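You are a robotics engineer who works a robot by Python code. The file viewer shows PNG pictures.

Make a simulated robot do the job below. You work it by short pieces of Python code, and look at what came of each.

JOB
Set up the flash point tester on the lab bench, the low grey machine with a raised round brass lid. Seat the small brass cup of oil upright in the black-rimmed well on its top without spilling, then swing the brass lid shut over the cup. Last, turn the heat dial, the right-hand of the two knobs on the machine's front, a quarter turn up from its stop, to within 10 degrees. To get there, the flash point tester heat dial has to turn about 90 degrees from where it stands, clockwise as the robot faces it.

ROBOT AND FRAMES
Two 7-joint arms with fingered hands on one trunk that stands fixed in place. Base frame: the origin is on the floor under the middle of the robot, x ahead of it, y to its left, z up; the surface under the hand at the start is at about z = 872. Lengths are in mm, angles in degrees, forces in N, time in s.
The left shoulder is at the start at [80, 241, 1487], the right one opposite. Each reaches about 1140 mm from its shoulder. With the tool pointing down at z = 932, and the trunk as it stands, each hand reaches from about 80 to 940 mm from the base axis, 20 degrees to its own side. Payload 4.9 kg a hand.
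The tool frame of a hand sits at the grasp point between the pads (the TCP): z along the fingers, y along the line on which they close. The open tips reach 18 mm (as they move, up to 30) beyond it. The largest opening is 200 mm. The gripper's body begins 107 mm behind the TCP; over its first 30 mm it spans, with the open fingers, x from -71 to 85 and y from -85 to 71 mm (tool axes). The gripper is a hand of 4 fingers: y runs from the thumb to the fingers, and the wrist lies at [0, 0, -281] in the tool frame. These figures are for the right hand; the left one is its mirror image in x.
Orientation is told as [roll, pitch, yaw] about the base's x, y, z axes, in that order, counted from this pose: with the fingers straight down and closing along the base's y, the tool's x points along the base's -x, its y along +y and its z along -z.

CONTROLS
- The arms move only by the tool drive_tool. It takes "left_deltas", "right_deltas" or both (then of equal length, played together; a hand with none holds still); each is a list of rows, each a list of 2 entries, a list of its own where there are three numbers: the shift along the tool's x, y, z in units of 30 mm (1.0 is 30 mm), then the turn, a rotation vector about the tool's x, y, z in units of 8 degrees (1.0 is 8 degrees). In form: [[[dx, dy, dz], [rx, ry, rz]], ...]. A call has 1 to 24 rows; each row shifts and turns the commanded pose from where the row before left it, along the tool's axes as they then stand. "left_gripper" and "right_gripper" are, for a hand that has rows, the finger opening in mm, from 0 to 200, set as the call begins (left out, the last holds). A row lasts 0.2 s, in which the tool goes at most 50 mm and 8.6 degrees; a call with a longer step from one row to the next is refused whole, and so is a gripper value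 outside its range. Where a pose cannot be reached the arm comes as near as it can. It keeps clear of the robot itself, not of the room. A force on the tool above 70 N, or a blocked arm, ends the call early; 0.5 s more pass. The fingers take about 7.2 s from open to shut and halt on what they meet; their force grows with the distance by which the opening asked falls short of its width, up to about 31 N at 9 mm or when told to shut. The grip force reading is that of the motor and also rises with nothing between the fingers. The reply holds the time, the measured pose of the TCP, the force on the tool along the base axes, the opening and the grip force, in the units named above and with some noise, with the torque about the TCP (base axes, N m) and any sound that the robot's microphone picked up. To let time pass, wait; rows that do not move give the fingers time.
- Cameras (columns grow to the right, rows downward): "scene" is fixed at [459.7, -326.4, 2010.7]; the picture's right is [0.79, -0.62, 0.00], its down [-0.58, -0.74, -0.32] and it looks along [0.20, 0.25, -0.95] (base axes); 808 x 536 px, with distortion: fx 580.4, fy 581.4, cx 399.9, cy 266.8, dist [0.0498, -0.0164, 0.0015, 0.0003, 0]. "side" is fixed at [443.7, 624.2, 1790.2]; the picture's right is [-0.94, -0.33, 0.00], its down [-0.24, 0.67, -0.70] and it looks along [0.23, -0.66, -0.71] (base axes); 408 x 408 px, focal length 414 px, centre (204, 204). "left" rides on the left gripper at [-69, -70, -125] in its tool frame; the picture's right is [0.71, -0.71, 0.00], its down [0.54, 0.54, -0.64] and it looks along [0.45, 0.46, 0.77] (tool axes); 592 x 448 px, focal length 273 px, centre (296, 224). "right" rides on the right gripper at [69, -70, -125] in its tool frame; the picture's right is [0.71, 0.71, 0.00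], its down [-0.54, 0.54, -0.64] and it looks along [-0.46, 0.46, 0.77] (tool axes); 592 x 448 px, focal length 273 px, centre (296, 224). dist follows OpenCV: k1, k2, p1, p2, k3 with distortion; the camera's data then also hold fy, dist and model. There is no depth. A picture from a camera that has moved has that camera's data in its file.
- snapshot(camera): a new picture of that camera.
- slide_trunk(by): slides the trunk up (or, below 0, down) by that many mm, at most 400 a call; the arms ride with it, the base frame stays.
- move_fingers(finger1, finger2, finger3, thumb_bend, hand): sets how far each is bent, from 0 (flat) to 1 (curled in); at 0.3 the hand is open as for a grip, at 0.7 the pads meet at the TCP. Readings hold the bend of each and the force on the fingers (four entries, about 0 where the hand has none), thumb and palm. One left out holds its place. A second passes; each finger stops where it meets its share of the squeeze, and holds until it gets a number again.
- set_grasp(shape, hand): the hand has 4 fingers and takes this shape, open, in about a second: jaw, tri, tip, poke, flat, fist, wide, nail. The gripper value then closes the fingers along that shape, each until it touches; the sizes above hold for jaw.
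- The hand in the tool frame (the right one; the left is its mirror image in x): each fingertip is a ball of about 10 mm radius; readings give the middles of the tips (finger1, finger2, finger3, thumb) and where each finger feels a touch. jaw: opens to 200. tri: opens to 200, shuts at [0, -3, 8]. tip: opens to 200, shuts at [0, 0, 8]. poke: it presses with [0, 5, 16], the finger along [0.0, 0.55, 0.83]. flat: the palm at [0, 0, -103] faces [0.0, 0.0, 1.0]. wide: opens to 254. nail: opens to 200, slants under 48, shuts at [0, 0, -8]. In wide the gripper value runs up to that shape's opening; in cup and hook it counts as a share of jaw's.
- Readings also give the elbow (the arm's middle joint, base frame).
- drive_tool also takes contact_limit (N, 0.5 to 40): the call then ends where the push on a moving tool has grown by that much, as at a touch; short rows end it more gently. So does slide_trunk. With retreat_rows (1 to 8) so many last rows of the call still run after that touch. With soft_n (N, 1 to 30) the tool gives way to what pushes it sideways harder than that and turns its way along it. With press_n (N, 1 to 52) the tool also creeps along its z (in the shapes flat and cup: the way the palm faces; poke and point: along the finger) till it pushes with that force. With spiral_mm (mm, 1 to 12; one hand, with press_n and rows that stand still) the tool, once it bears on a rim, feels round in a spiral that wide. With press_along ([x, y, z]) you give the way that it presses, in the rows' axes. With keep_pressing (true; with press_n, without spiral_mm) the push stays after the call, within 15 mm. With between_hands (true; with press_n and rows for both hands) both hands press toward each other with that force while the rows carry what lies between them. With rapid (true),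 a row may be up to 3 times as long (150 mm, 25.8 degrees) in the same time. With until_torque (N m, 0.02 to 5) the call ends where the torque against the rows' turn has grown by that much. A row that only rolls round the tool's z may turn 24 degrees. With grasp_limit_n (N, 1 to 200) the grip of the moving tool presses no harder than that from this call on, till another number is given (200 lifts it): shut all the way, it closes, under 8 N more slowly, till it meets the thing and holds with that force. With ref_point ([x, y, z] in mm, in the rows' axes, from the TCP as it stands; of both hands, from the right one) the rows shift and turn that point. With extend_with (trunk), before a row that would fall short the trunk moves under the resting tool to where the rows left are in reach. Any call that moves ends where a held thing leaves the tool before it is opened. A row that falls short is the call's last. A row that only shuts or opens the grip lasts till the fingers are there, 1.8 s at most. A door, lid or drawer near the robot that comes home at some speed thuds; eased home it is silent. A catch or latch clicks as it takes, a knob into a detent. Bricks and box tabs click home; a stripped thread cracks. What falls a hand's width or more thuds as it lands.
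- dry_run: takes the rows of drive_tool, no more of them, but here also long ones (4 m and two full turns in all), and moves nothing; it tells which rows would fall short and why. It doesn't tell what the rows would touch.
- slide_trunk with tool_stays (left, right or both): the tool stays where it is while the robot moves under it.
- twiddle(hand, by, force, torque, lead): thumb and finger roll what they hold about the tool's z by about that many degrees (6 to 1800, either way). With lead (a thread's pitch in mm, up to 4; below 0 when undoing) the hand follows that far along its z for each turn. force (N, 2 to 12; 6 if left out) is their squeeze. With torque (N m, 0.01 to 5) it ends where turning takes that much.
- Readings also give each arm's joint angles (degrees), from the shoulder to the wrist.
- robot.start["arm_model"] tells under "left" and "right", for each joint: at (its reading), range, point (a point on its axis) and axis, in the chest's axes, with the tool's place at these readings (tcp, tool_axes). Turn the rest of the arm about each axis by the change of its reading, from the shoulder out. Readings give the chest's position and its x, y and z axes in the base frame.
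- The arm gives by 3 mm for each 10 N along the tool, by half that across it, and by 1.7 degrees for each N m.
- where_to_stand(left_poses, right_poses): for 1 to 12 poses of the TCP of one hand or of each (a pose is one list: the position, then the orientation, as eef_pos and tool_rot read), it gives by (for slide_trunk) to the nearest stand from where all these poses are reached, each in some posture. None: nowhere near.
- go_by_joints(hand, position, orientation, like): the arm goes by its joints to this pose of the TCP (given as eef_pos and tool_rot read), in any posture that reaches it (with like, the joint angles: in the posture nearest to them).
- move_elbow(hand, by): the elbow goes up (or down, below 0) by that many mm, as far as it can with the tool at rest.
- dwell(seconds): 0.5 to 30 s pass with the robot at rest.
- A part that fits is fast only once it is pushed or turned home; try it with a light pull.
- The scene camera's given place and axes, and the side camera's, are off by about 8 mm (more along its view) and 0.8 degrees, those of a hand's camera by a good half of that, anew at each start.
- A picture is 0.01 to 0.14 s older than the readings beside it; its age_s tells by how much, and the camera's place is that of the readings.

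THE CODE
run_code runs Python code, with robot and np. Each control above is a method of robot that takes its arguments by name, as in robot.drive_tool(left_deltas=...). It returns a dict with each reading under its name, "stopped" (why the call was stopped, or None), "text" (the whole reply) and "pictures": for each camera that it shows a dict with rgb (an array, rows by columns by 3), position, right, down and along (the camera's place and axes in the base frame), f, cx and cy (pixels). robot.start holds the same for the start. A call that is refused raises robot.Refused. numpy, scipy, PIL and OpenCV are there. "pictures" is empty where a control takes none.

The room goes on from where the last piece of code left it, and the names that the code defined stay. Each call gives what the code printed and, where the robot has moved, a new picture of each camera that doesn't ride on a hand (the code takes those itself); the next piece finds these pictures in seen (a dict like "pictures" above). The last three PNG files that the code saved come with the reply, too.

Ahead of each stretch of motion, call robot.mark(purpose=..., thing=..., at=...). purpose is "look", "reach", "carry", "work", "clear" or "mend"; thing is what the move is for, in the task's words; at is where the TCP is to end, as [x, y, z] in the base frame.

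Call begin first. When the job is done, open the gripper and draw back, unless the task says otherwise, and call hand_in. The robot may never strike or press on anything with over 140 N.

Request:
begin()

```text
The code runs in /workdir/runs/start0.
t: 0.0
left_eef_pos: [726.8, 101.7, 1335.4]
left_tool_rot: [0.1, 0.2, 0.0]
left_ft_force: [-0.4, 1.0, -0.4]
left_wrist_torque: [0.02, 0.0, -0.02]
left_finger_gap: 199.9
left_grasp_force: 0.0
left_shape: jaw
left_bend: [0.3, 0.3, 0.3, 0.3]
left_finger forces: [0.0, 0.0, 0.1, 0.0, 0.1, 0.0]
left_fingertips: [[-109.8, -0.6, 7.6], [-0.1, 109.8, 7.5], [109.9, 0.3, 7.9], [0.1, -110.5, 8.2]]
left_joint angles: [-50.7, 82.5, 64.2, 90.3, -81.5, -115.5, 54.1]
left_elbow: [392.3, -80.7, 1444.0]
right_eef_pos: [715.8, -403.3, 1344.7]
right_tool_rot: [0.1, 0.0, 0.0]
right_ft_force: [0.4, 0.4, 0.0]
right_wrist_torque: [-0.01, 0.05, 0.01]
right_finger_gap: 200.2
right_grasp_force: 0.0
right_shape: jaw
right_bend: [0.3, 0.3, 0.3, 0.3]
right_finger forces: [0.0, 0.1, 0.0, 0.0, 0.0, 0.0]
right_fingertips: [[108.6, 0.0, 8.0], [-0.5, 108.7, 8.3], [-108.2, 0.2, 8.5], [-0.2, -109.6, 7.7]]
right_joint angles: [53.5, 83.7, -64.3, 91.0, 83.2, -115.5, -55.5]
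right_elbow: [377.9, -576.1, 1456.4]
trunk travel left (down, up): [-505.0, 335.0]
chest position: [7.5, -4.3, 1487.5]
chest axes: [[1.0, 0.0, -0.0051], [0.0, 1.0, 0.0026], [0.0051, -0.0026, 1.0]]
at 0 s; pictures: scene, side
```

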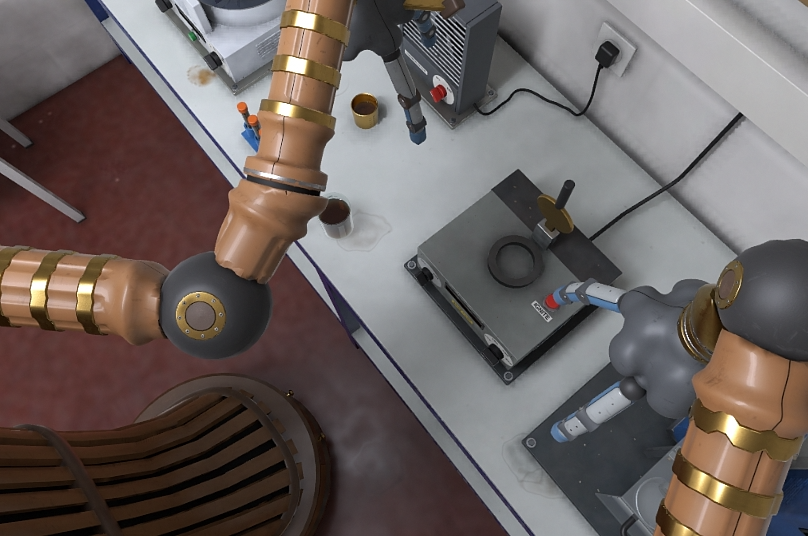

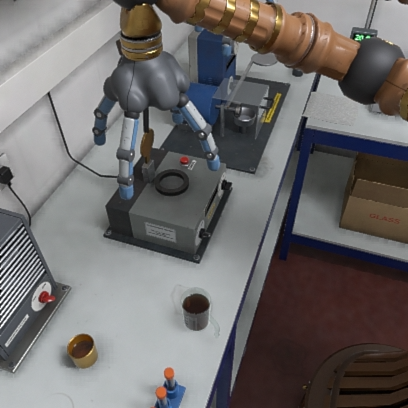

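```python
import numpy as np, cv2
from PIL import Image
print(robot.start.keys())
P={}
for c in ['scene','side','left','right']:
    r=robot.snapshot(camera=c)
    p=r['pictures'][c]; P[c]=p
    print(c,{k:v for k,v in p.items() if k!='rgb'})
def save(p,name,s=2,box=None):
    im=Image.fromarray(np.asarray(p['rgb']).astype(np.uint8))
    if box: im=im.crop(box)
    im.resize((int(im.width*s),int(im.height*s)),Image.BICUBIC).save(name)
save(P['left'],'l.png');save(P['right'],'r.png');save(P['scene'],'s.png',4,(390,150,640,400))
print(robot.start['arm_model'])
```

```text
dict_keys(['stopped', 'text', 't', 'left_eef_pos', 'left_tool_rot', 'left_ft_force', 'left_wrist_torque', 'left_finger_gap', 'left_grasp_force', 'left_shape', 'left_bend', 'left_finger forces', 'left_fingertips', 'left_joint angles', 'left_elbow', 'right_eef_pos', 'right_tool_rot', 'right_ft_force', 'right_wrist_torque', 'right_finger_gap', 'right_grasp_force', 'right_shape', 'right_bend', 'right_finger forces', 'right_fingertips', 'right_joint angles', 'right_elbow', 'trunk travel left (down, up)', 'chest position', 'chest axes', 'pictures', 'arm_model'])
scene {'position': array([ 459.7, -326.4, 2010.7]), 'right': array([ 0.7866, -0.6174,  0.    ]), 'down': array([-0.5846, -0.7448, -0.3217]), 'along': array([ 0.1986,  0.253 , -0.9469]), 'f': 580.4, 'cx': 399.9, 'cy': 266.8, 'fy': 581.4, 'dist': array([ 0.0498, -0.0164,  0.0015,  0.0003,  0.    ]), 'model': 'radial', 'age_s': 0.068}
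side {'position': array([ 443.7,  624.2, 1790.2]), 'right': array([-0.9429, -0.333 ,  0.    ]), 'down': array([-0.2371,  0.6716, -0.7019]), 'along': array([ 0.2337, -0.6619, -0.7122]), 'f': 414.5, 'cx': 204.0, 'cy': 204.0, 'age_s': 0.099}
left {'position': array([ 796.1,   33.8, 1460.9]), 'right': array([-0.7074, -0.7068,  0.002 ]), 'down': array([-0.54  ,  0.5421,  0.6439]), 'along': array([-0.4562,  0.4544, -0.7651]), 'f': 273.1, 'cx': 296.0, 'cy': 224.0, 'age_s': 0.042}
right {'position': array([ 647.4, -471. , 1468.9]), 'right': array([-0.7078,  0.7064,  0.0008]), 'down': array([0.5416, 0.5421, 0.6424]), 'along': array([ 0.4534,  0.4552, -0.7663]), 'f': 273.1, 'cx': 296.0, 'cy': 224.0, 'age_s': 0.021}
{'left': {'at': [-50.75, 82.45, 64.22, 90.33, -81.53, -115.46, 54.12], 'range': [[-107.0, 107.0], [-66.0, 124.0], [-147.0, 147.0], [2.0, 147.0], [-164.0, 164.0], [-115.0, 115.0], [-172.0, 172.0]], 'point': [[71.8, 245.1, 110.2], [72.4, 244.8, -0.1], [156.6, 141.8, -17.0], [383.5, -76.8, -38.6], [505.7, -38.3, 13.7], [710.0, 110.7, 135.6], [710.6, 110.4, 65.6]], 'axis': [[-0.0051, 0.0026, 1.0], [-0.7744, -0.6327, -0.0023], [-0.6279, 0.768, 0.1261], [-0.2665, -0.3644, 0.8923], [-0.7276, -0.5311, -0.4342], [0.586, -0.8103, 0.0091], [-0.0092, 0.0045, 0.9999]], 'slides': [False, False, False, False, False, False, False], 'tcp': [712.6, 109.5, -145.1], 'tool_axes': [[-1.0, 0.0001, -0.0092], [0.0002, 1.0, -0.0045], [0.0092, -0.0045, -0.9999]]}, 'right': {'at': [53.45, 83.7, -64.34, 90.95, 83.22, -115.48, -55.52], 'range': [[-107.0, 107.0], [-66.0, 124.0], [-147.0, 147.0], [2.0, 147.0], [-164.0, 164.0], [-115.0, 115.0], [-172.0, 172.0]], 'point': [[71.8, -236.8, 111.5], [72.4, -237.1, 1.2], [151.9, -344.2, -12.9], [368.4, -573.6, -27.7], [491.2, -538.6, 25.7], [699.0, -394.6, 147.7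], [699.6, -394.9, 77.7]], 'axis': [[0.0051, -0.0026, -1.0], [-0.8034, -0.5955, -0.0026], [0.5924, -0.7988, -0.1046], [-0.2936, -0.335, 0.8953], [0.7403, 0.5129, 0.4347], [0.5659, -0.8244, 0.009], [0.0092, -0.0046, -0.9999]], 'slides': [False, False, False, False, False, False, False], 'tcp': [701.6, -395.9, -133.0], 'tool_axes': [[-1.0, 0.0001, -0.0092], [0.0002, 1.0, -0.0046], [0.0092, -0.0046, -0.9999]]}}
at 0 s; pictures: l.png, r.png, s.png
```

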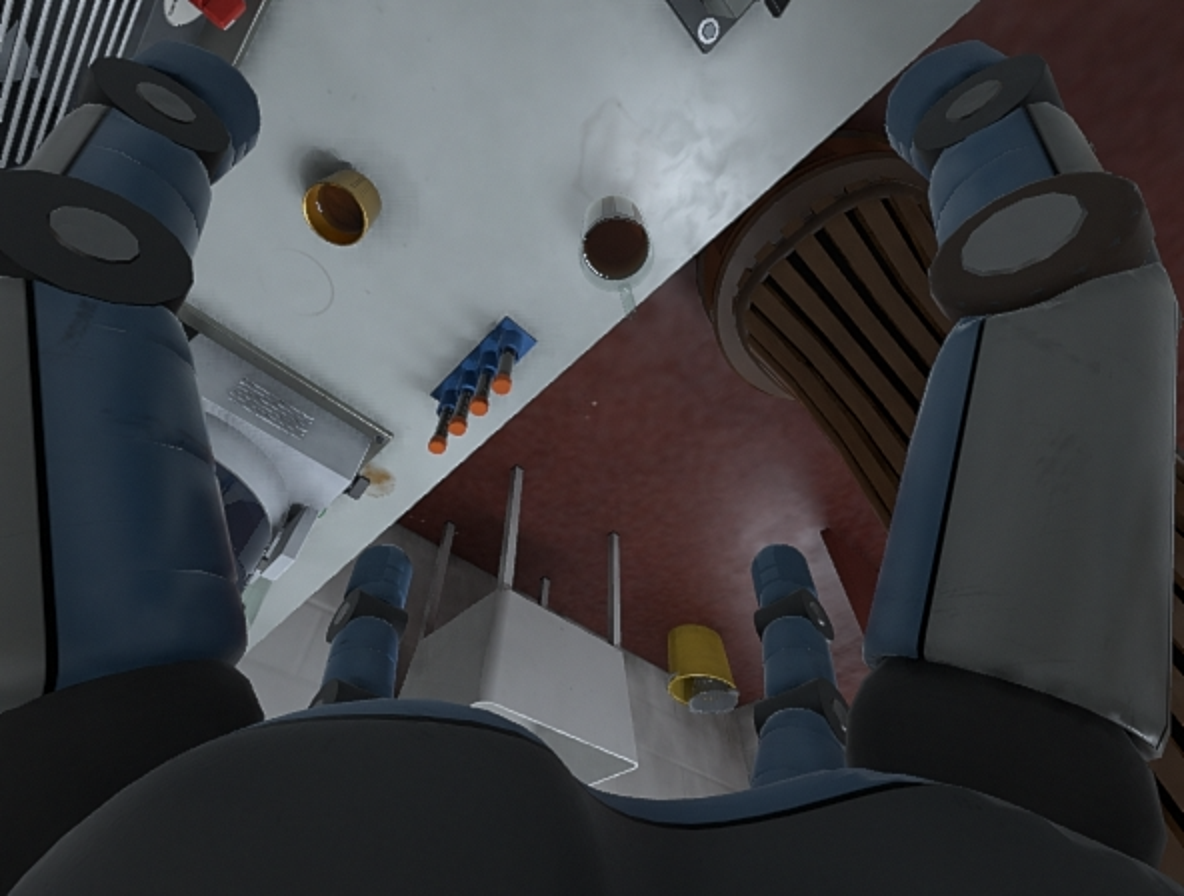

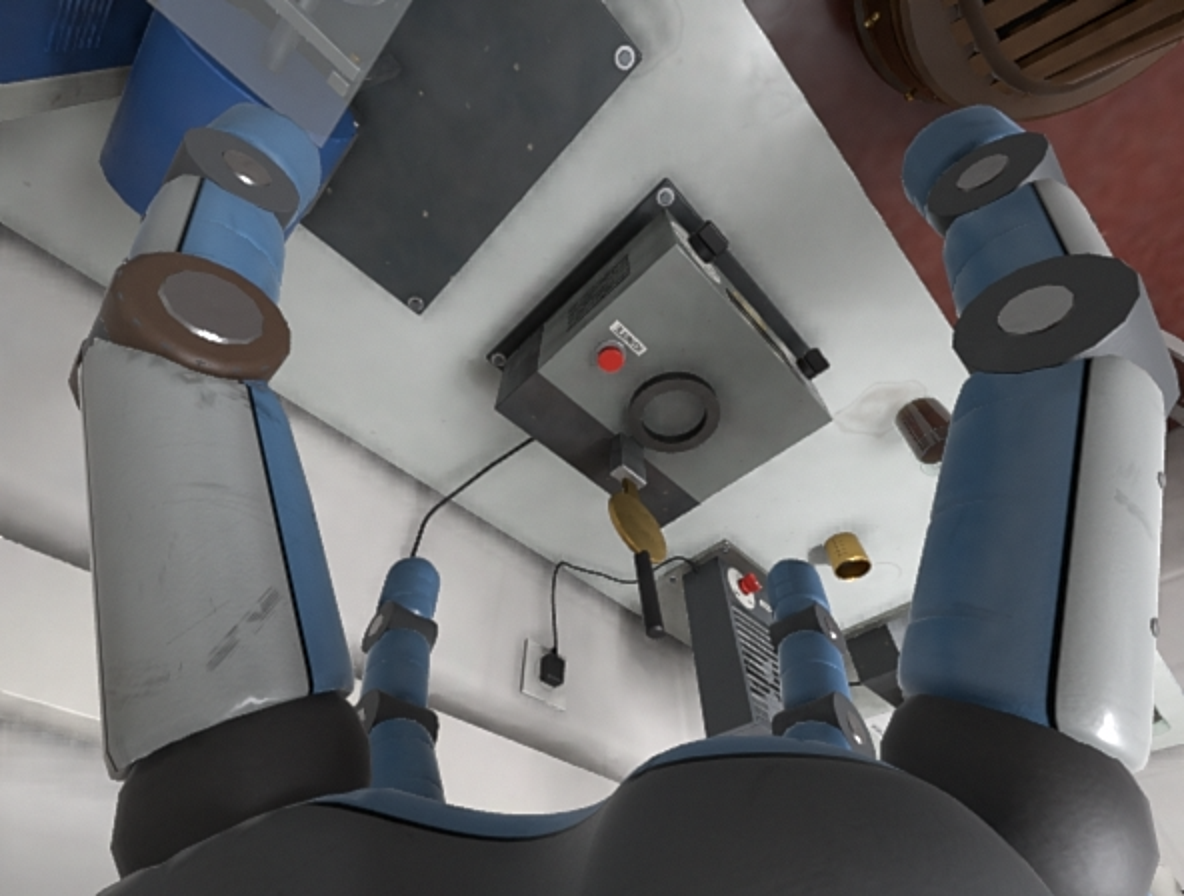

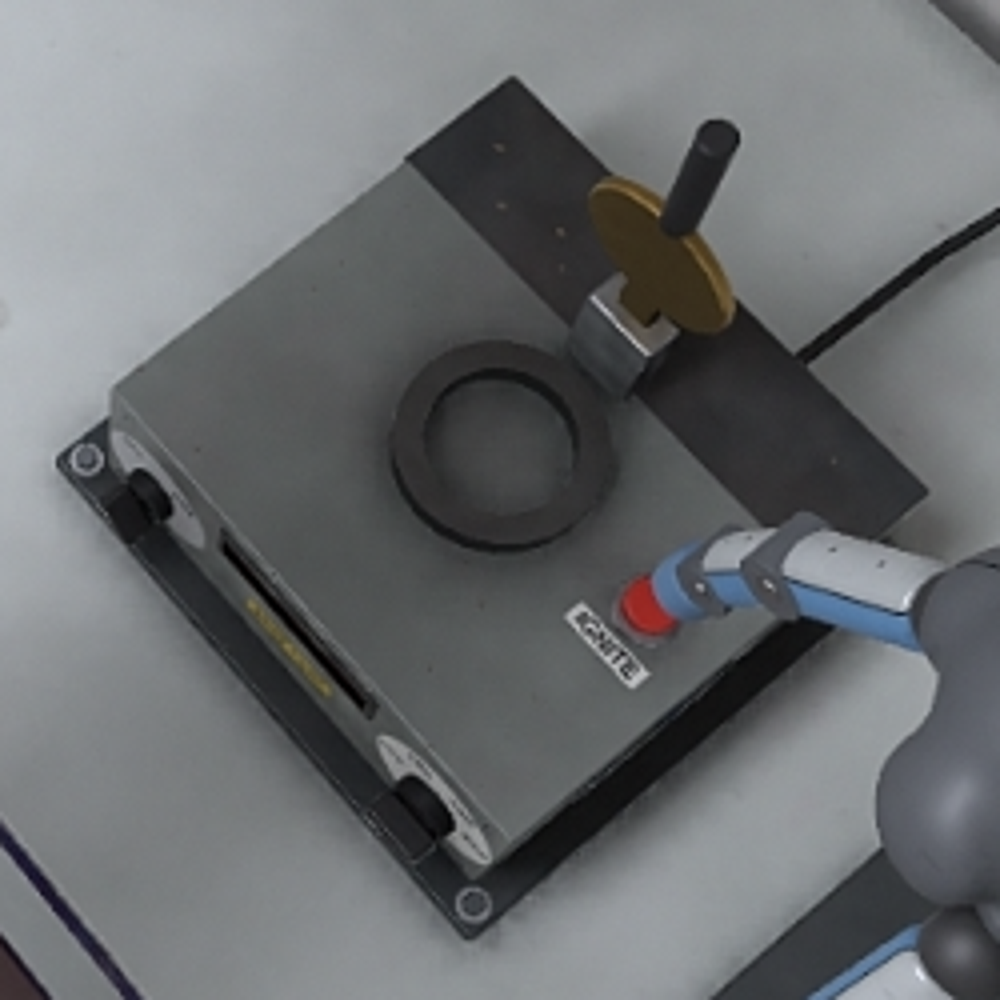

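```python
from PIL import ImageDraw
def avg(c,n=6):
    ps=[robot.snapshot(camera=c)['pictures'][c] for i in range(n)]
    p=dict(ps[0]); p['rgb']=np.mean([q['rgb'].astype(float) for q in ps],0)
    for k in ['position','right','down','along']: p[k]=np.mean([q[k] for q in ps],0)
    return p
A={c:avg(c) for c in ['scene','side','left','right']}
def crop(p,name,box,s=6,g=1.0,step=10,pts=None):
    a=np.asarray(p['rgb']).astype(float)/255
    a=(a**g*255).clip(0,255).astype(np.uint8)
    im=Image.fromarray(a).crop(box); im=im.resize((im.width*s,im.height*s),Image.BICUBIC)
    d=ImageDraw.Draw(im)
    for x in range((box[0]//step+1)*step,box[2],step):
        X=(x-box[0]+.5)*s; d.line([X,0,X,8],fill='yellow'); d.text((X-8,9),str(x),fill='yellow')
    for y in range((box[1]//step+1)*step,box[3],step):
        Y=(y-box[1]+.5)*s; d.line([0,Y,8,Y],fill='yellow'); d.text((10,Y-5),str(y),fill='yellow')
    if pts is not None:
        for u,v in pts:
            X=(u-box[0]+.5)*s;Y=(v-box[1]+.5)*s; d.ellipse([X-1.5,Y-1.5,X+1.5,Y+1.5],fill='lime')
    im.save(name)
crop(A['side'],'a.png',(90,110,250,280),6,.7)
crop(A['right'],'b.png',(230,80,450,330),4,.7)
crop(A['scene'],'c.png',(390,160,640,395),4,.7)
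```

```text
at 0 s; pictures: a.png, b.png, c.png
```

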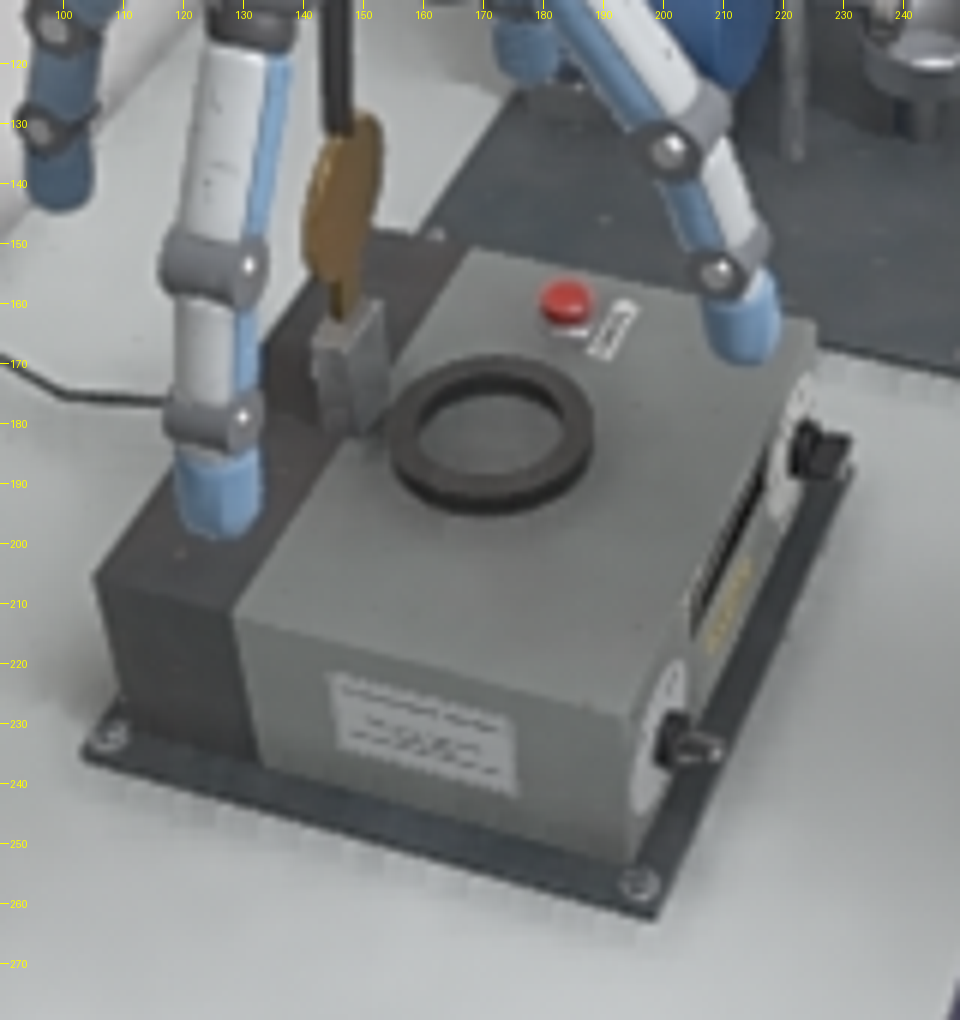

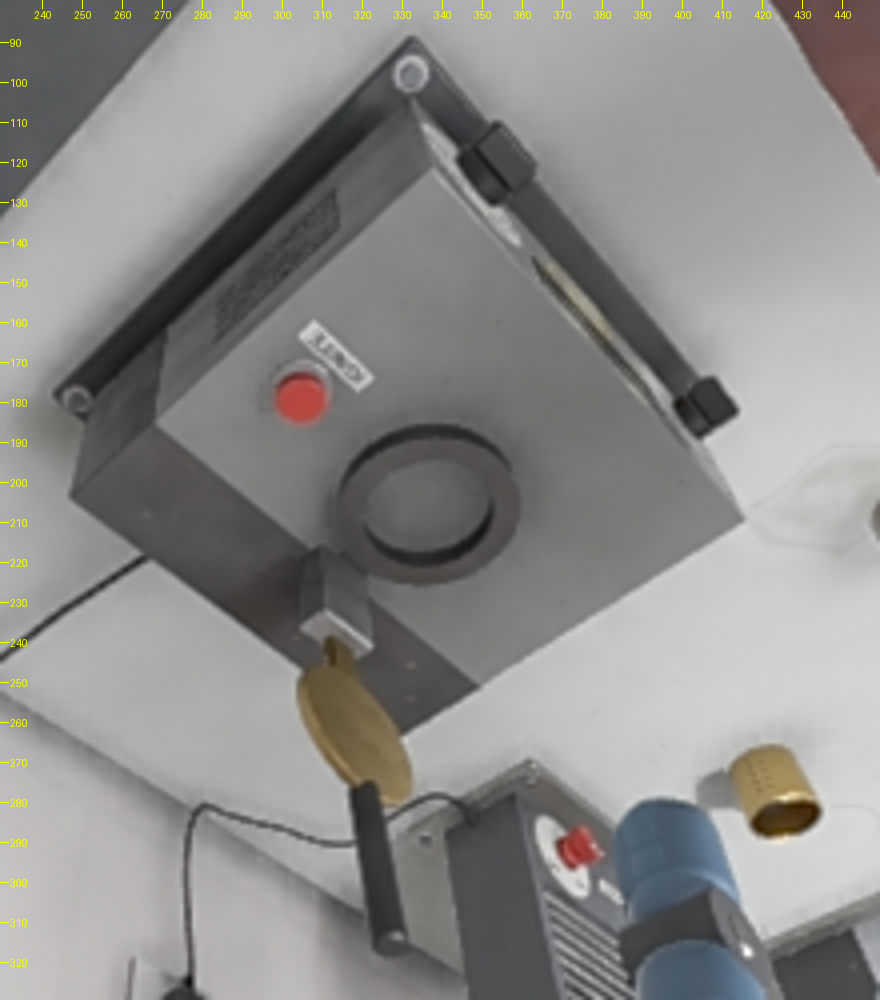

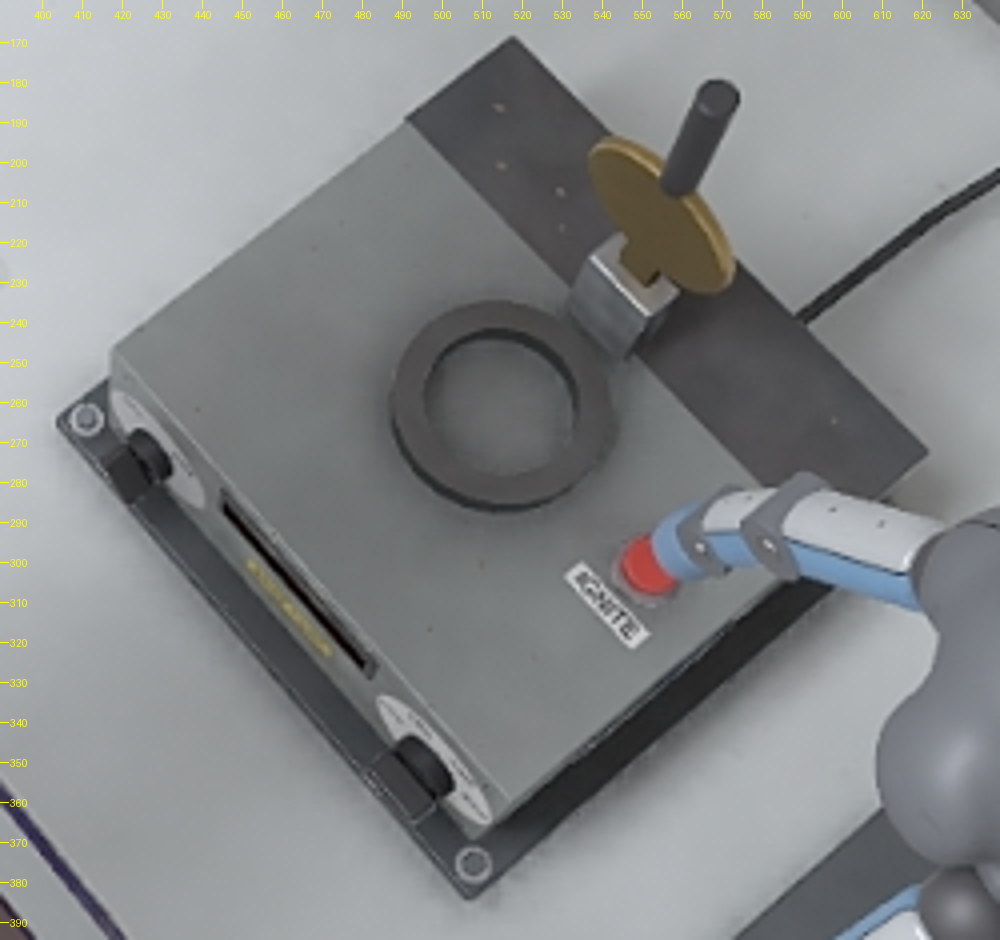

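```python
crop(A['side'],'a.png',(0,270,230,408),5,.7)
crop(A['left'],'b.png',(80,0,410,240),4,.7)
crop(A['scene'],'c.png',(220,60,500,250),4,.7)
```

```text
at 0 s; pictures: a.png, b.png, c.png
```

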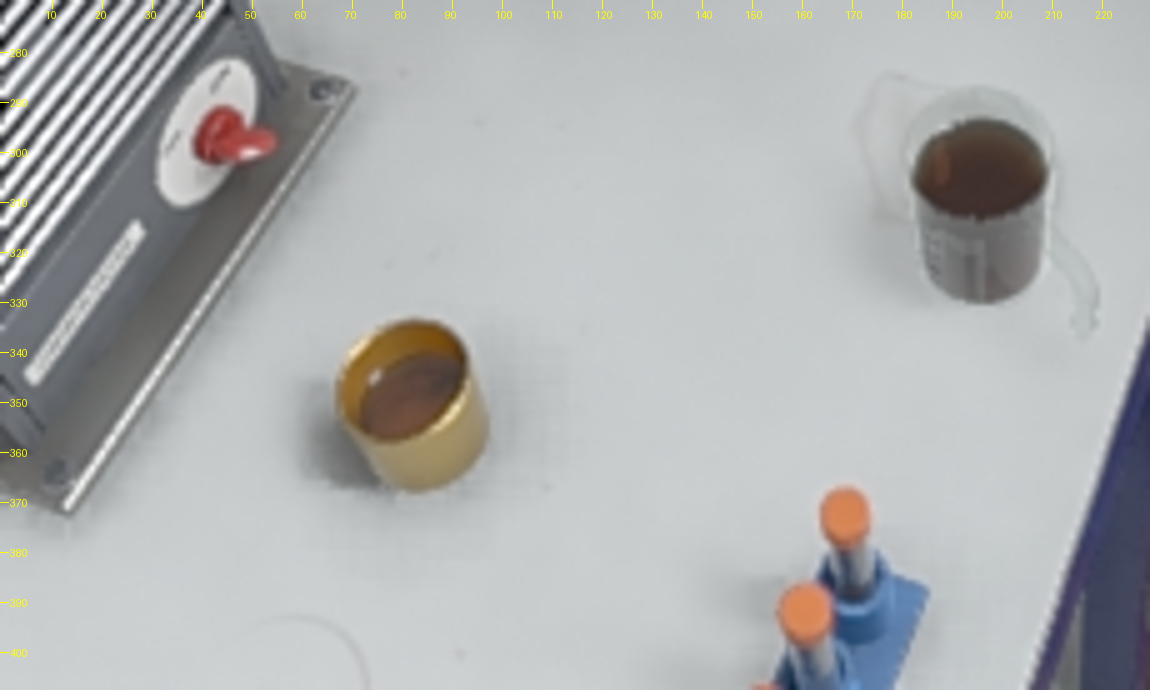

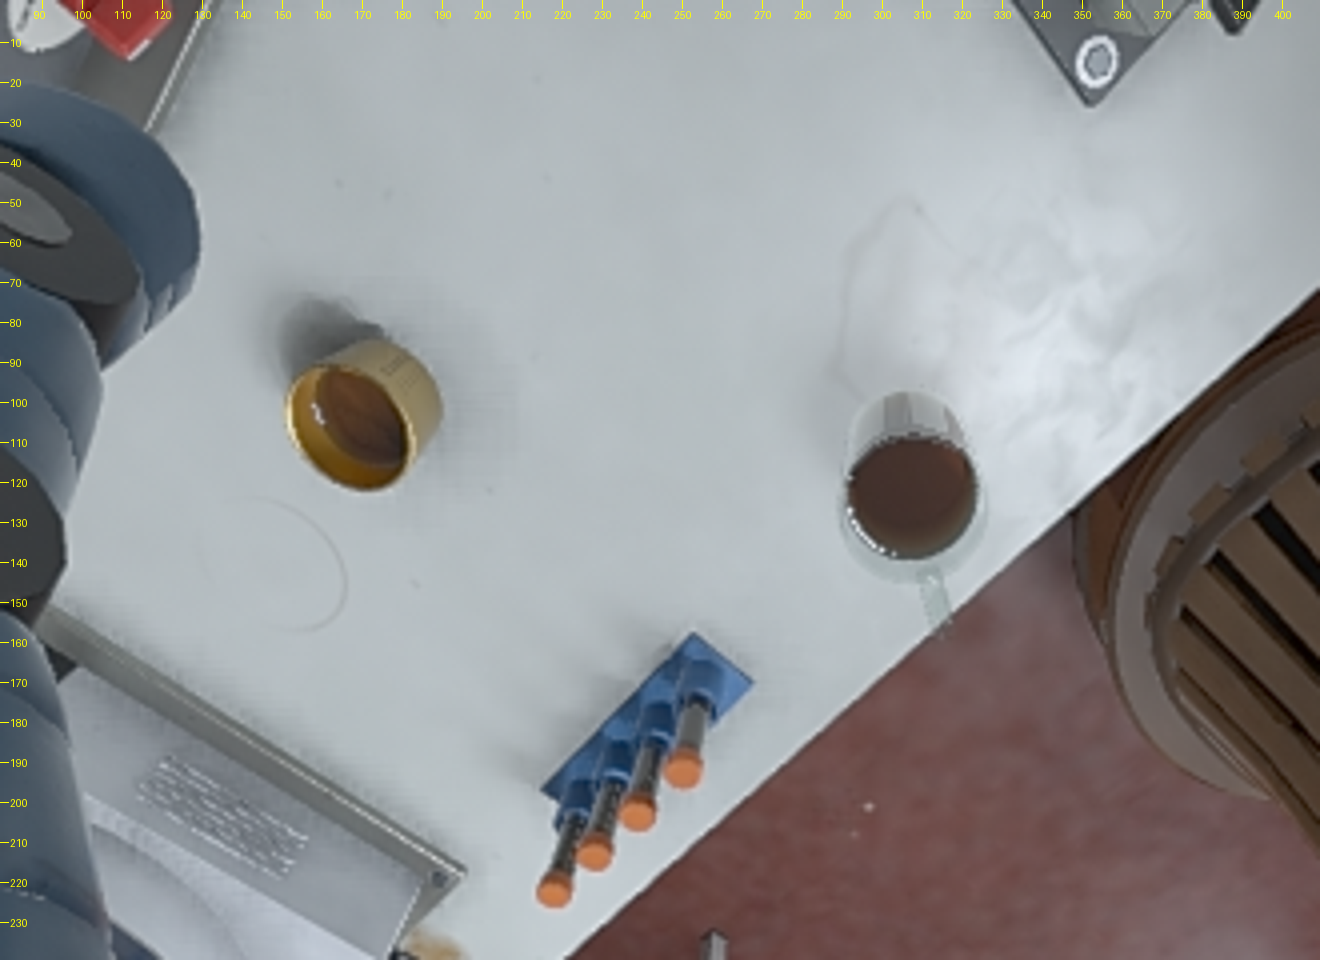

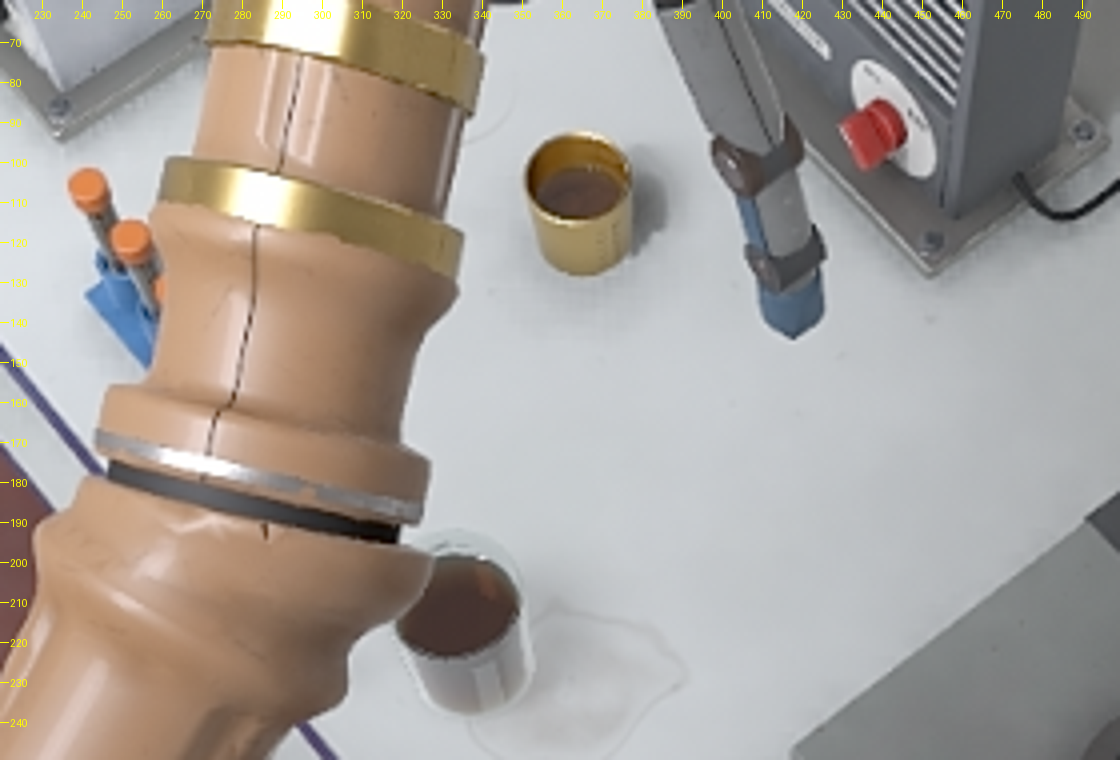

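```python
from scipy.spatial.transform import Rotation as Ro
from scipy.optimize import least_squares
def camR(p): 
    M=np.array([p['right'],p['down'],p['along']]); u,s,vt=np.linalg.svd(M); return u@vt
def proj(p,X,c=np.zeros(6)):
    X=np.atleast_2d(X).astype(float)
    q=(X-p['position'])@camR(p).T
    q=Ro.from_rotvec(np.radians(c[3:])).apply(q-c[:3])
    x=q[:,0]/q[:,2];y=q[:,1]/q[:,2]
    if 'dist' in p:
        k1,k2,p1,p2,k3=p['dist'];r2=x*x+y*y;k=1+k1*r2+k2*r2**2+k3*r2**3
        x,y=x*k+2*p1*x*y+p2*(r2+2*x*x),y*k+p1*(r2+2*y*y)+2*p2*x*y
    return np.c_[p['f']*x+p['cx'],p.get('fy',p['f'])*y+p['cy']]-.5
obs=[]
def add(v,box,s,d):
    for k,(X,Y) in d.items(): obs.append((v,k,np.array([box[0]+X/s-.5,box[1]+Y/s-.5])))
V={c:(c,A[c]) for c in A}
add('scene',(390,160),4,dict(bFL=(86,419),bFR=(473,863),tFL=(113,349),tFR=(507,803),tBL=(514,36),tBR=(929,452),sL=(406,119),htop=(718,98),ring=(501.5,402),sp1=(499,107),sp2=(502,166)))
add('scene',(220,60),4,dict(cup=(579,176),hb=(932,241),hb2=(1083,131),cb=(60,108),t4=(89,186),t3=(131,238)))
add('side',(90,110),6,dict(bFL=(638,884),tFL=(628,713),tFR=(815,322),tBL=(94,577),sL=(235,611),sR=(474,247),ring=(492,426),red=(566,298)))
add('side',(0,270),5,dict(cup=(403,381),hb=(325,90),t1=(845,512),t2=(805,608),rc=(929,591)))
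add('right',(230,80),4,dict(bFR=(411,73),tFR=(433,168),tFL=(745,519),tBR=(70,495),sR=(156,424),sL=(481,686),htop=(391,942),ring=(428,510),red=(301,398),cup=(785,817),hb=(532,772),hb2=(426,838),sp1=(411,699),sp2=(411,665)))
add('left',(80,0),4,dict(bFL=(1097,62),cup=(351,427),t1=(683,771),t2=(638,815),t3=(595,855),t4=(554,892),cb=(438,879),rc=(754,682)))
cams=['scene','side','left','right']
def BA(known={},zs={},verbose=True):
    names=sorted({k for v,k,u in obs})
    def un(x): return {c:x[6*i:6*i+6] for i,c in enumerate(cams)},{k:x[24+3*i:27+3*i] for i,k in enumerate(names)}
    def f(x):
        C,X=un(x);r=[]
        for v,k,u in obs: r+=list((proj(V[v][1],X[k],C[V[v][0]])[0]-u)/.4)
        for c in cams:
            s=1 if c in('scene','side') else .55
            r+=list(C[c]/(np.array([4.5,4.5,8,.5,.5,.5])*s))
        for k,(z,s) in zs.items(): r.append((X[k][2]-z)/s)
        for k,(z,s) in known.items(): r+=list((X[k]-z)/s)
        top=['tFL','tFR','tBL','tBR','sL','sR','sp1','sp2']; zz=np.array([X[k][2] for k in top]); r+=list((zz-zz.mean())/.5)
        zz=np.array([X[k][2] for k in ['bFL','bFR','hb','hb2','cb']]); r+=list((zz-zz.mean())/1)
        return np.array(r)
    x0=np.r_[np.zeros(24),np.tile([700,-100,900],len(names))].astype(float)
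    s=least_squares(f,x0,loss='soft_l1',x_scale='jac');C,X=un(s.x)
    if verbose:
        for c in cams: print(c,C[c].round(2))
        for k in names: print(k,X[k].round(1),[ (v,(proj(V[v][1],X[k],C[V[v][0]])[0]-u).round(1).tolist()) for v,kk,u in obs if kk==k])
    return C,X
np.set_printoptions(suppress=True,linewidth=160)
C,X=BA(zs={'bFL':(880,4)})
```

```text
scene [-0.48 -0.    8.   -0.22  1.06 -1.15]
side [-3.23 -1.73  3.99  0.19  0.42 -0.28]
left [-0.07  1.34  0.99 -0.05 -0.16  0.13]
right [-0.39 -0.16 -3.57 -0.33  0.06  0.06]
bFL [704.7 -17.2 878. ] [('scene', [0.2, -0.3]), ('side', [0.2, 0.0]), ('left', [0.1, 0.0])]
bFR [ 704.9 -308.2  878.1] [('scene', [-0.0, 0.1]), ('right', [-0.0, 0.1])]
cb [664.  574.3 878.1] [('scene', [-0.0, -0.3]), ('left', [0.3, -0.2])]
cup [850.5 323.3 918.7] [('scene', [-0.1, 0.2]), ('side', [0.1, -0.2]), ('right', [-0.1, -0.2]), ('left', [-0.5, 0.2])]
hb [990.3 186.8 878.4] [('scene', [-0.0, 0.6]), ('side', [-0.0, 0.2]), ('right', [-0.2, 1.6])]
hb2 [1103.4  187.6  878.1] [('scene', [0.1, -0.0]), ('right', [0.2, -0.1])]
htop [ 884.  -163.9 1231.5] [('scene', [-0.1, 0.1]), ('right', [-0.2, 0.1])]
rc [607.9 313.4 866.1] [('side', [0.0, -0.0]), ('left', [-0.0, -0.0])]
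red [ 830.5 -262.7  996.1] [('side', [0.3, 0.1]), ('right', [-0.1, 0.2])]
ring [ 830.3 -163.9  995.6] [('scene', [-0.1, 0.2]), ('side', [0.0, 0.1]), ('right', [-0.1, 0.3])]
sL [898.  -25.8 983.4] [('scene', [0.1, 0.1]), ('side', [-0.2, 0.0]), ('right', [0.2, -0.0])]
sR [ 898.7 -299.6  983.5] [('side', [-0.3, 0.1]), ('right', [0.0, -0.2])]
sp1 [936.8 -49.  983.5] [('scene', [-0.0, -0.1]), ('right', [-0.0, -0.3])]
sp2 [916.8 -72.9 983.5] [('scene', [-0.0, -0.2]), ('right', [-0.1, -0.5])]
t1 [632.2 331.1 971. ] [('side', [-0.0, 0.0]), ('left', [0.0, 0.0])]
t2 [631.9 370.4 972.2] [('side', [0.0, -0.0]), ('left', [-0.0, -0.0])]
t3 [631.2 411.2 970.2] [('scene', [-0.0, -0.1]), ('left', [0.1, -0.1])]
t4 [631.9 450.4 970.7] [('scene', [0.0, 0.0]), ('left', [-0.0, 0.0])]
tBL [968.2 -25.2 983.3] [('scene', [-0.1, -0.1]), ('side', [0.0, -0.3])]
tBR [ 967.5 -301.8  983.4] [('scene', [-0.1, 0.2]), ('right', [-0.1, 0.5])]
tFL [712.9 -27.3 983.4] [('scene', [-0.1, 0.0]), ('side', [-0.6, -0.2]), ('right', [0.2, -0.2])]
tFR [ 712.4 -300.1  983.4] [('scene', [0.6, -0.3]), ('side', [0.2, 0.1]), ('right', [0.3, -0.2])]
at 0 s; pictures: none, as the robot has not moved
```

```python
R0=np.diag([-1.,1,-1])
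def Rt(rpy): return Ro.from_euler('xyz',rpy,degrees=True).as_matrix()@R0
def rpy(R): return Ro.from_matrix(R@R0).as_euler('xyz',degrees=True)
def tips(r,h): return np.array(r[h+'_eef_pos'])+np.array(r[h+'_fingertips'])@Rt(r[h+'_tool_rot']).T
def circ(c,r,n=(0,0,1),N=40):
    n=np.array(n,float);n/=np.linalg.norm(n);a=np.cross(n,[0,1,0.01]);a/=np.linalg.norm(a);b=np.cross(n,a)
    t=np.linspace(0,2*np.pi,N,endpoint=False);return np.array(c)+r*(np.outer(np.cos(t),a)+np.outer(np.sin(t),b))
T=np.r_[tips(robot.start,'left'),tips(robot.start,'right')]
def tile(items,name,s=8,half=20,cols=4,g=.7):
    ims=[]
    for p,c,pts,ctr in items:
        u,v=proj(p,ctr,c)[0].round().astype(int)
        crop(p,'/tmp/t.png',(u-half,v-half,u+half,v+half),s,g,pts=proj(p,pts,c) if pts is not None else None); ims.append(Image.open('/tmp/t.png').copy())
    w=2*half*s; W=Image.new('RGB',(w*min(cols,len(ims)),w*((len(ims)+cols-1)//cols)))
    for i,im in enumerate(ims): W.paste(im,(i%cols*w,i//cols*w))
    W.save(name)
it=[(A[c],C[c],circ(T[i],10,T[i]-A[c]['position'],16),T[i]) for c,i in [('scene',3),('scene',4),('scene',5),('scene',0),('side',0),('side',1),('side',2),('side',3)]]
tile(it,'a.png')
cup=X['cup'];m=np.r_[circ(cup,27.5),circ([cup[0],cup[1],869],27.5)]
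ring=X['ring'];m2=np.r_[circ(ring,34),circ(ring,49)]
tile([(A[c],C[c],m,cup-[0,0,25]) for c in cams],'b.png',s=10,half=26,cols=2)
tile([(A[c],C[c],m2,ring) for c in ['scene','side','right']],'c.png',s=7,half=32,cols=3)
```

```text
at 0 s; pictures: b.png, t.png, c.png
```

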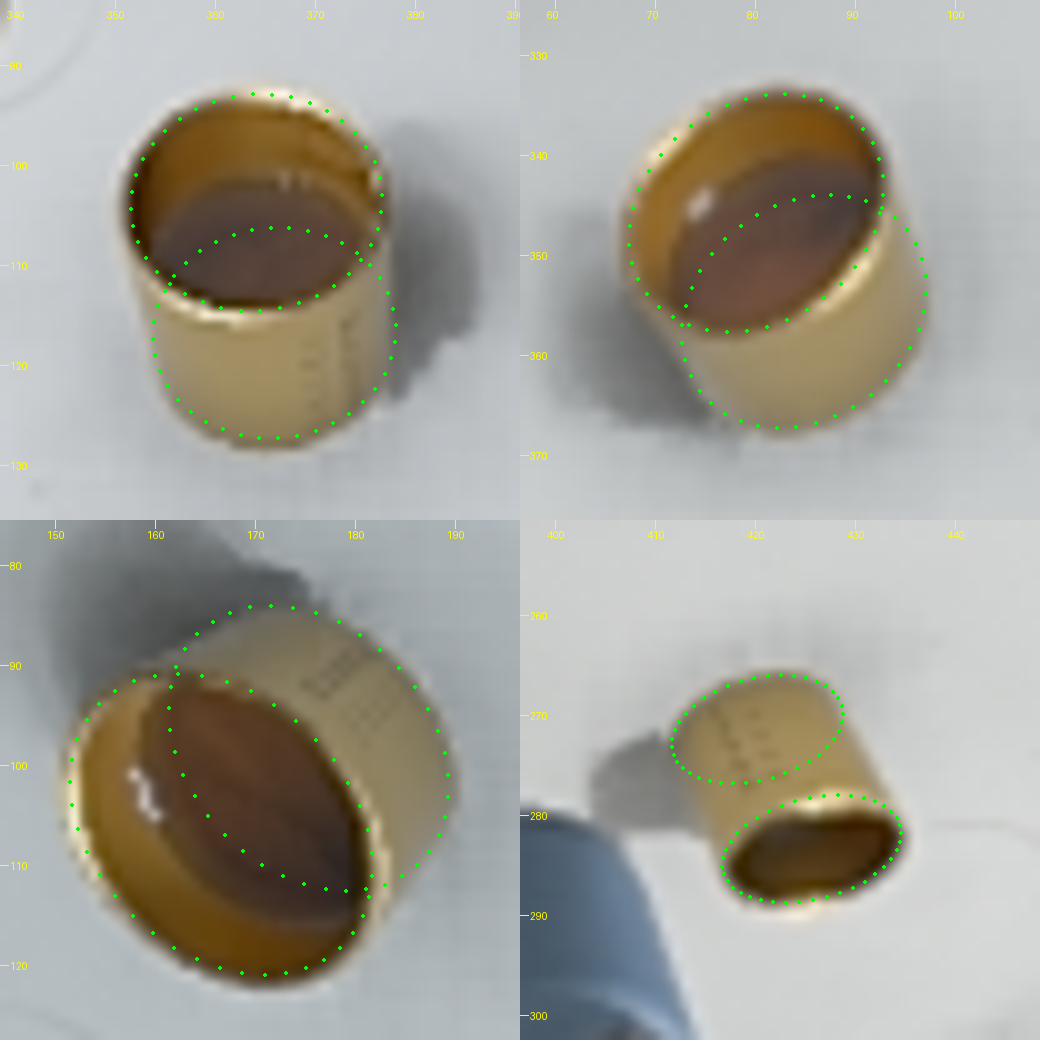

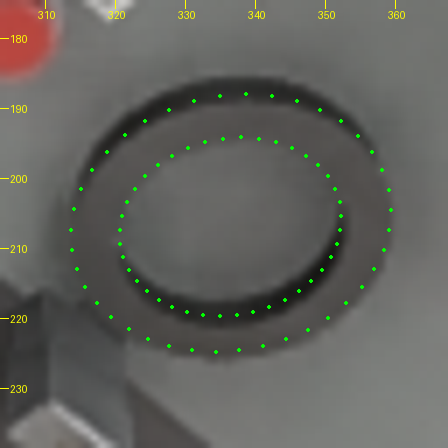

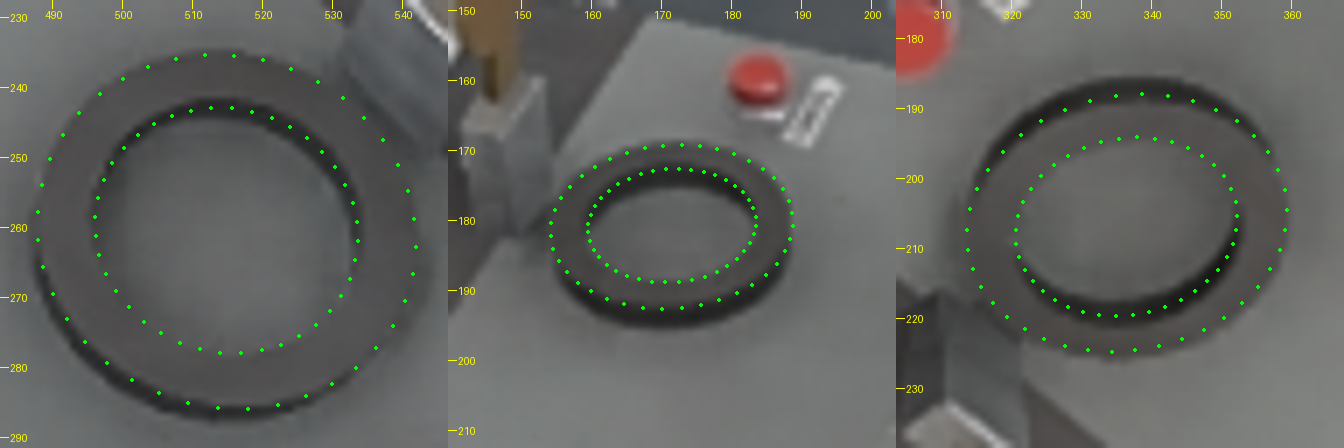

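View /workdir/runs/start0/a.png

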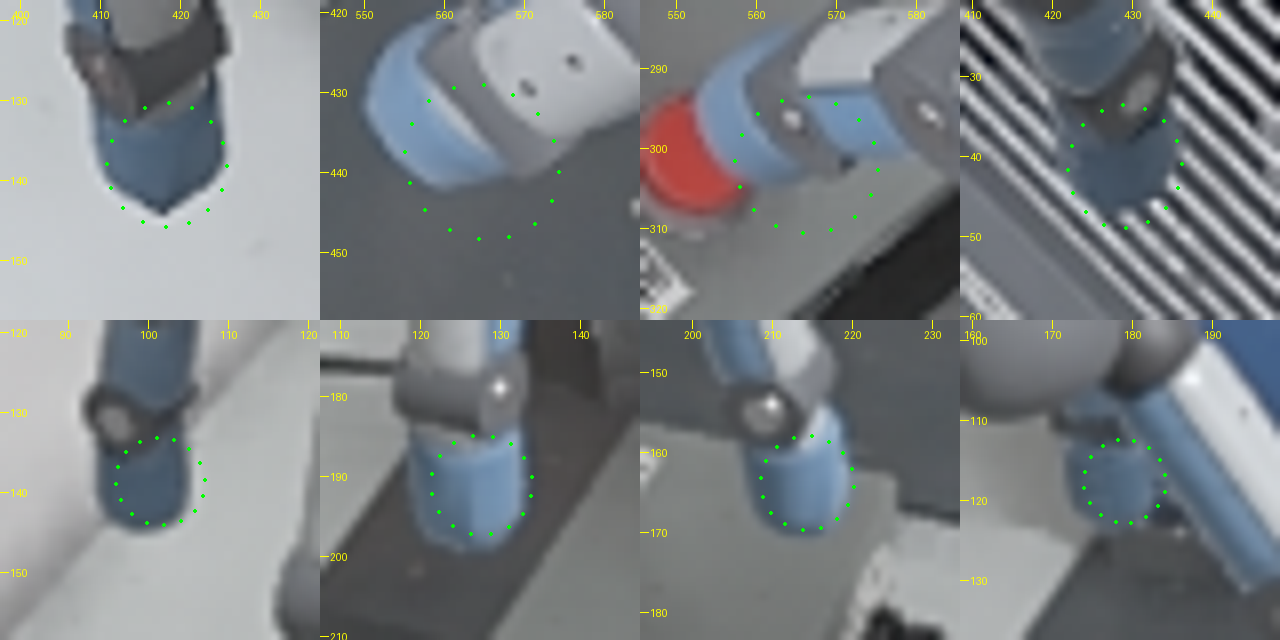

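```python
obs0=list(obs)
for v,k,u in [('scene','T3',(417,136.3)),('scene','T4',(561,432)),('scene','T5',(563,295)),('scene','T0',(428.5,39.3)),('side','T0',(99.3,139)),('side','T1',(126,192)),('side','T2',(213,164.3)),('side','T3',(177.3,118.5))]:
    obs.append((v,k,np.array(u,float)))
known={'T%d'%i:(T[i],1.5) for i in range(6)}
C,X=BA(known=known,zs={'bFL':(882,4)})
for i in range(6): print((X['T%d'%i]-T[i]).round(1))
r=robot.snapshot(camera='right');print(r['text'])
```

```text
scene [ 1.18  3.07  1.26 -0.12  1.1  -1.26]
side [-1.15 -0.79  3.63  0.05  0.34 -0.38]
left [ 1.55  1.08 -1.3  -0.05 -0.32 -0.03]
right [-2.62 -2.47 -9.92 -0.49  0.13  0.01]
T0 [ 837.6  100.8 1327.9] [('scene', [-0.1, 0.0]), ('side', [0.0, 0.0])]
T1 [ 726.6  211.6 1327.8] [('side', [-0.0, -0.0])]
T2 [ 616.2  101.7 1328. ] [('side', [-0.1, 0.0])]
T3 [ 726.4   -8.9 1326.7] [('scene', [0.1, -0.1]), ('side', [0.2, 0.1])]
T4 [ 606.8 -402.1 1336.5] [('scene', [0.1, 0.0])]
T5 [ 717.8 -291.7 1337.1] [('scene', [0.0, 0.2])]
bFL [702.5 -21.4 876.8] [('scene', [0.2, -0.5]), ('side', [0.3, 0.1]), ('left', [0.2, 0.0])]
bFR [ 702.  -314.2  876.8] [('scene', [-0.0, 0.1]), ('right', [-0.0, 0.1])]
cb [662.1 572.5 876.8] [('scene', [-0.0, -0.2]), ('left', [0.2, -0.1])]
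cup [849.2 320.1 917.7] [('scene', [-0.1, 0.2]), ('side', [0.0, -0.1]), ('right', [-0.1, -0.1]), ('left', [-0.3, 0.1])]
hb [989.3 182.5 877.1] [('scene', [0.0, 0.6]), ('side', [-0.0, 0.2]), ('right', [-0.1, 1.7])]
hb2 [1102.7  183.1  876.7] [('scene', [0.1, -0.0]), ('right', [0.2, 0.0])]
htop [ 882.4 -169.5 1232.9] [('scene', [-0.2, 0.1]), ('right', [-0.2, 0.1])]
rc [605.9 310.6 865.4] [('side', [0.1, -0.0]), ('left', [-0.1, -0.0])]
red [ 828.6 -268.4  995.4] [('side', [0.3, 0.1]), ('right', [-0.1, 0.1])]
ring [ 828.4 -169.1  994.9] [('scene', [-0.1, 0.2]), ('side', [-0.0, 0.0]), ('right', [-0.2, 0.3])]
sL [896.6 -30.6 982.7] [('scene', [0.1, 0.1]), ('side', [-0.2, -0.0]), ('right', [0.2, -0.1])]
sR [ 897.1 -305.6  982.7] [('side', [-0.3, 0.1]), ('right', [0.0, -0.2])]
sp1 [935.5 -54.1 982.7] [('scene', [-0.0, -0.2]), ('right', [-0.0, -0.3])]
sp2 [915.4 -78.  982.7] [('scene', [-0.0, -0.2]), ('right', [-0.1, -0.6])]
t1 [630.3 328.6 970.5] [('side', [-0.1, 0.0]), ('left', [0.1, 0.0])]
t2 [630.1 368.  971.7] [('side', [0.0, -0.0]), ('left', [-0.0, -0.0])]
t3 [629.3 409.3 969. ] [('scene', [-0.0, -0.1]), ('left', [0.0, -0.1])]
t4 [630.  448.7 969.4] [('scene', [0.0, 0.0]), ('left', [-0.0, 0.0])]
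tBL [967.  -30.2 982.5] [('scene', [-0.1, -0.1]), ('side', [-0.0, -0.3])]
tBR [ 966.1 -308.1  982.6] [('scene', [-0.0, 0.2]), ('right', [-0.0, 0.3])]
tFL [710.6 -31.7 982.6] [('scene', [-0.1, 0.0]), ('side', [-0.5, -0.3]), ('right', [0.1, -0.2])]
tFR [ 709.8 -305.8  982.6] [('scene', [0.5, -0.4]), ('side', [0.2, 0.0]), ('right', [0.3, -0.2])]
[ 1.  -0.4  0.5]
[-0.2  0.1 -0.3]
[-0.6 -0.3  0.1]
[-0.3 -0.1 -0.3]
[-0.4  1.2 -0.2]
[1.5 2.9 0.5]
taken
at 0 s; pictures: none, as the robot has not moved
```

```python
import io
def tile(items,name,s=8,half=20,cols=4,g=.7):
    ims=[]
    for p,c,pts,ctr in items:
        u,v=proj(p,ctr,c)[0].round().astype(int)
        crop(p,'/tmp/t.bmp',(u-half,v-half,u+half,v+half),s,g,pts=proj(p,pts,c) if pts is not None else None); ims.append(Image.open('/tmp/t.bmp').copy())
    w=2*half*s; W=Image.new('RGB',(w*min(cols,len(ims)),w*((len(ims)+cols-1)//cols)))
    for i,im in enumerate(ims): W.paste(im,(i%cols*w,i//cols*w))
    W.save(name)
def onplane(p,c,uv,ax,val):
    def mk(x): return np.insert(x,ax,val)
    s=least_squares(lambda x:proj(p,mk(x),c)[0]-uv,np.delete(p['position']+p['along']*500,ax)); return mk(s.x)
def tri(L,x0=(800,-150,1000)):
    s=least_squares(lambda x:np.concatenate([proj(p,x,c)[0]-np.array(u) for p,c,u in L]),np.array(x0,float)); return s.x.round(1),s.fun.round(1)
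def px(box,s,XY): return np.array([box[0]+XY[0]/s-.5,box[1]+XY[1]/s-.5])
sc=lambda XY:(A['scene'],C['scene'],px((390,160),4,XY)); sd=lambda XY:(A['side'],C['side'],px((90,110),6,XY)); rg=lambda XY:(A['right'],C['right'],px((230,80),4,XY))
print('post FL',tri([sc((591,257)),rg((371,646)),sd((348,343))]))
print('post FR',tri([sc((648,317)),rg((325,609)),sd((383,302))]))
print('post BR',tri([sc((678,292)),rg((301,628))]))
print('handle base',tri([sc((679,180)),rg((364,793))]))
for u in [(230,160),(400,370),(520,520)]: print('edge',onplane(A['scene'],C['scene'],np.array(u),2,867))
print('edge L',onplane(A['left'],C['left'],px((80,0),4,(1075,508)),2,867),onplane(A['right'],C['right'],px((230,80),4,(825,85)),2,867))
def line(a,b,n=10): return np.linspace(a,b,n)
y0=-169
m=np.r_[circ([890,y0,1108],40,(1,0,.05)),circ([882.4,y0,1233],8,N=12),line([888,y0-8,1148],[882.4,y0-8,1233]),line([888,y0+8,1148],[882.4,y0+8,1233])]
tile([(A[c],C[c],m,[890,y0,1120]) for c in ['scene','side','right']],'a.png',s=5,half=50,cols=3)
tile([(A[c],C[c],None,[695,-266,928]) for c in ['scene','side','right']]+[(A[c],C[c],None,[695,-66,928]) for c in ['scene','side','right']],'b.png',s=12,half=20,cols=3,g=.45)
```

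```text
post FL (array([ 888.9, -151.5, 1043.1]), array([ 0.3, -0.1,  0.2,  0.1,  0.2,  0.2]))
post FR (array([ 889.1, -187.7, 1040.7]), array([ 0.1, -0.1,  0.2, -0.3, -0.2, -0.2]))
post BR (array([ 906.8, -187.8, 1042.4]), array([ 0.1, -0.1,  0.1, -0.1]))
handle base (array([ 888.7, -169.6, 1154.1]), array([ 0.1, -0. ,  0.1, -0. ]))
edge [548.06588362 426.3165871  867.        ]
edge [ 548.48444497 -174.55443542  867.        ]
edge [ 548.29271238 -514.74894068  867.        ]
edge L [552.62862942 104.82277975 867.        ] [ 552.69781657 -153.12246987  867.        ]
at 0 s; pictures: a.png, b.png
```

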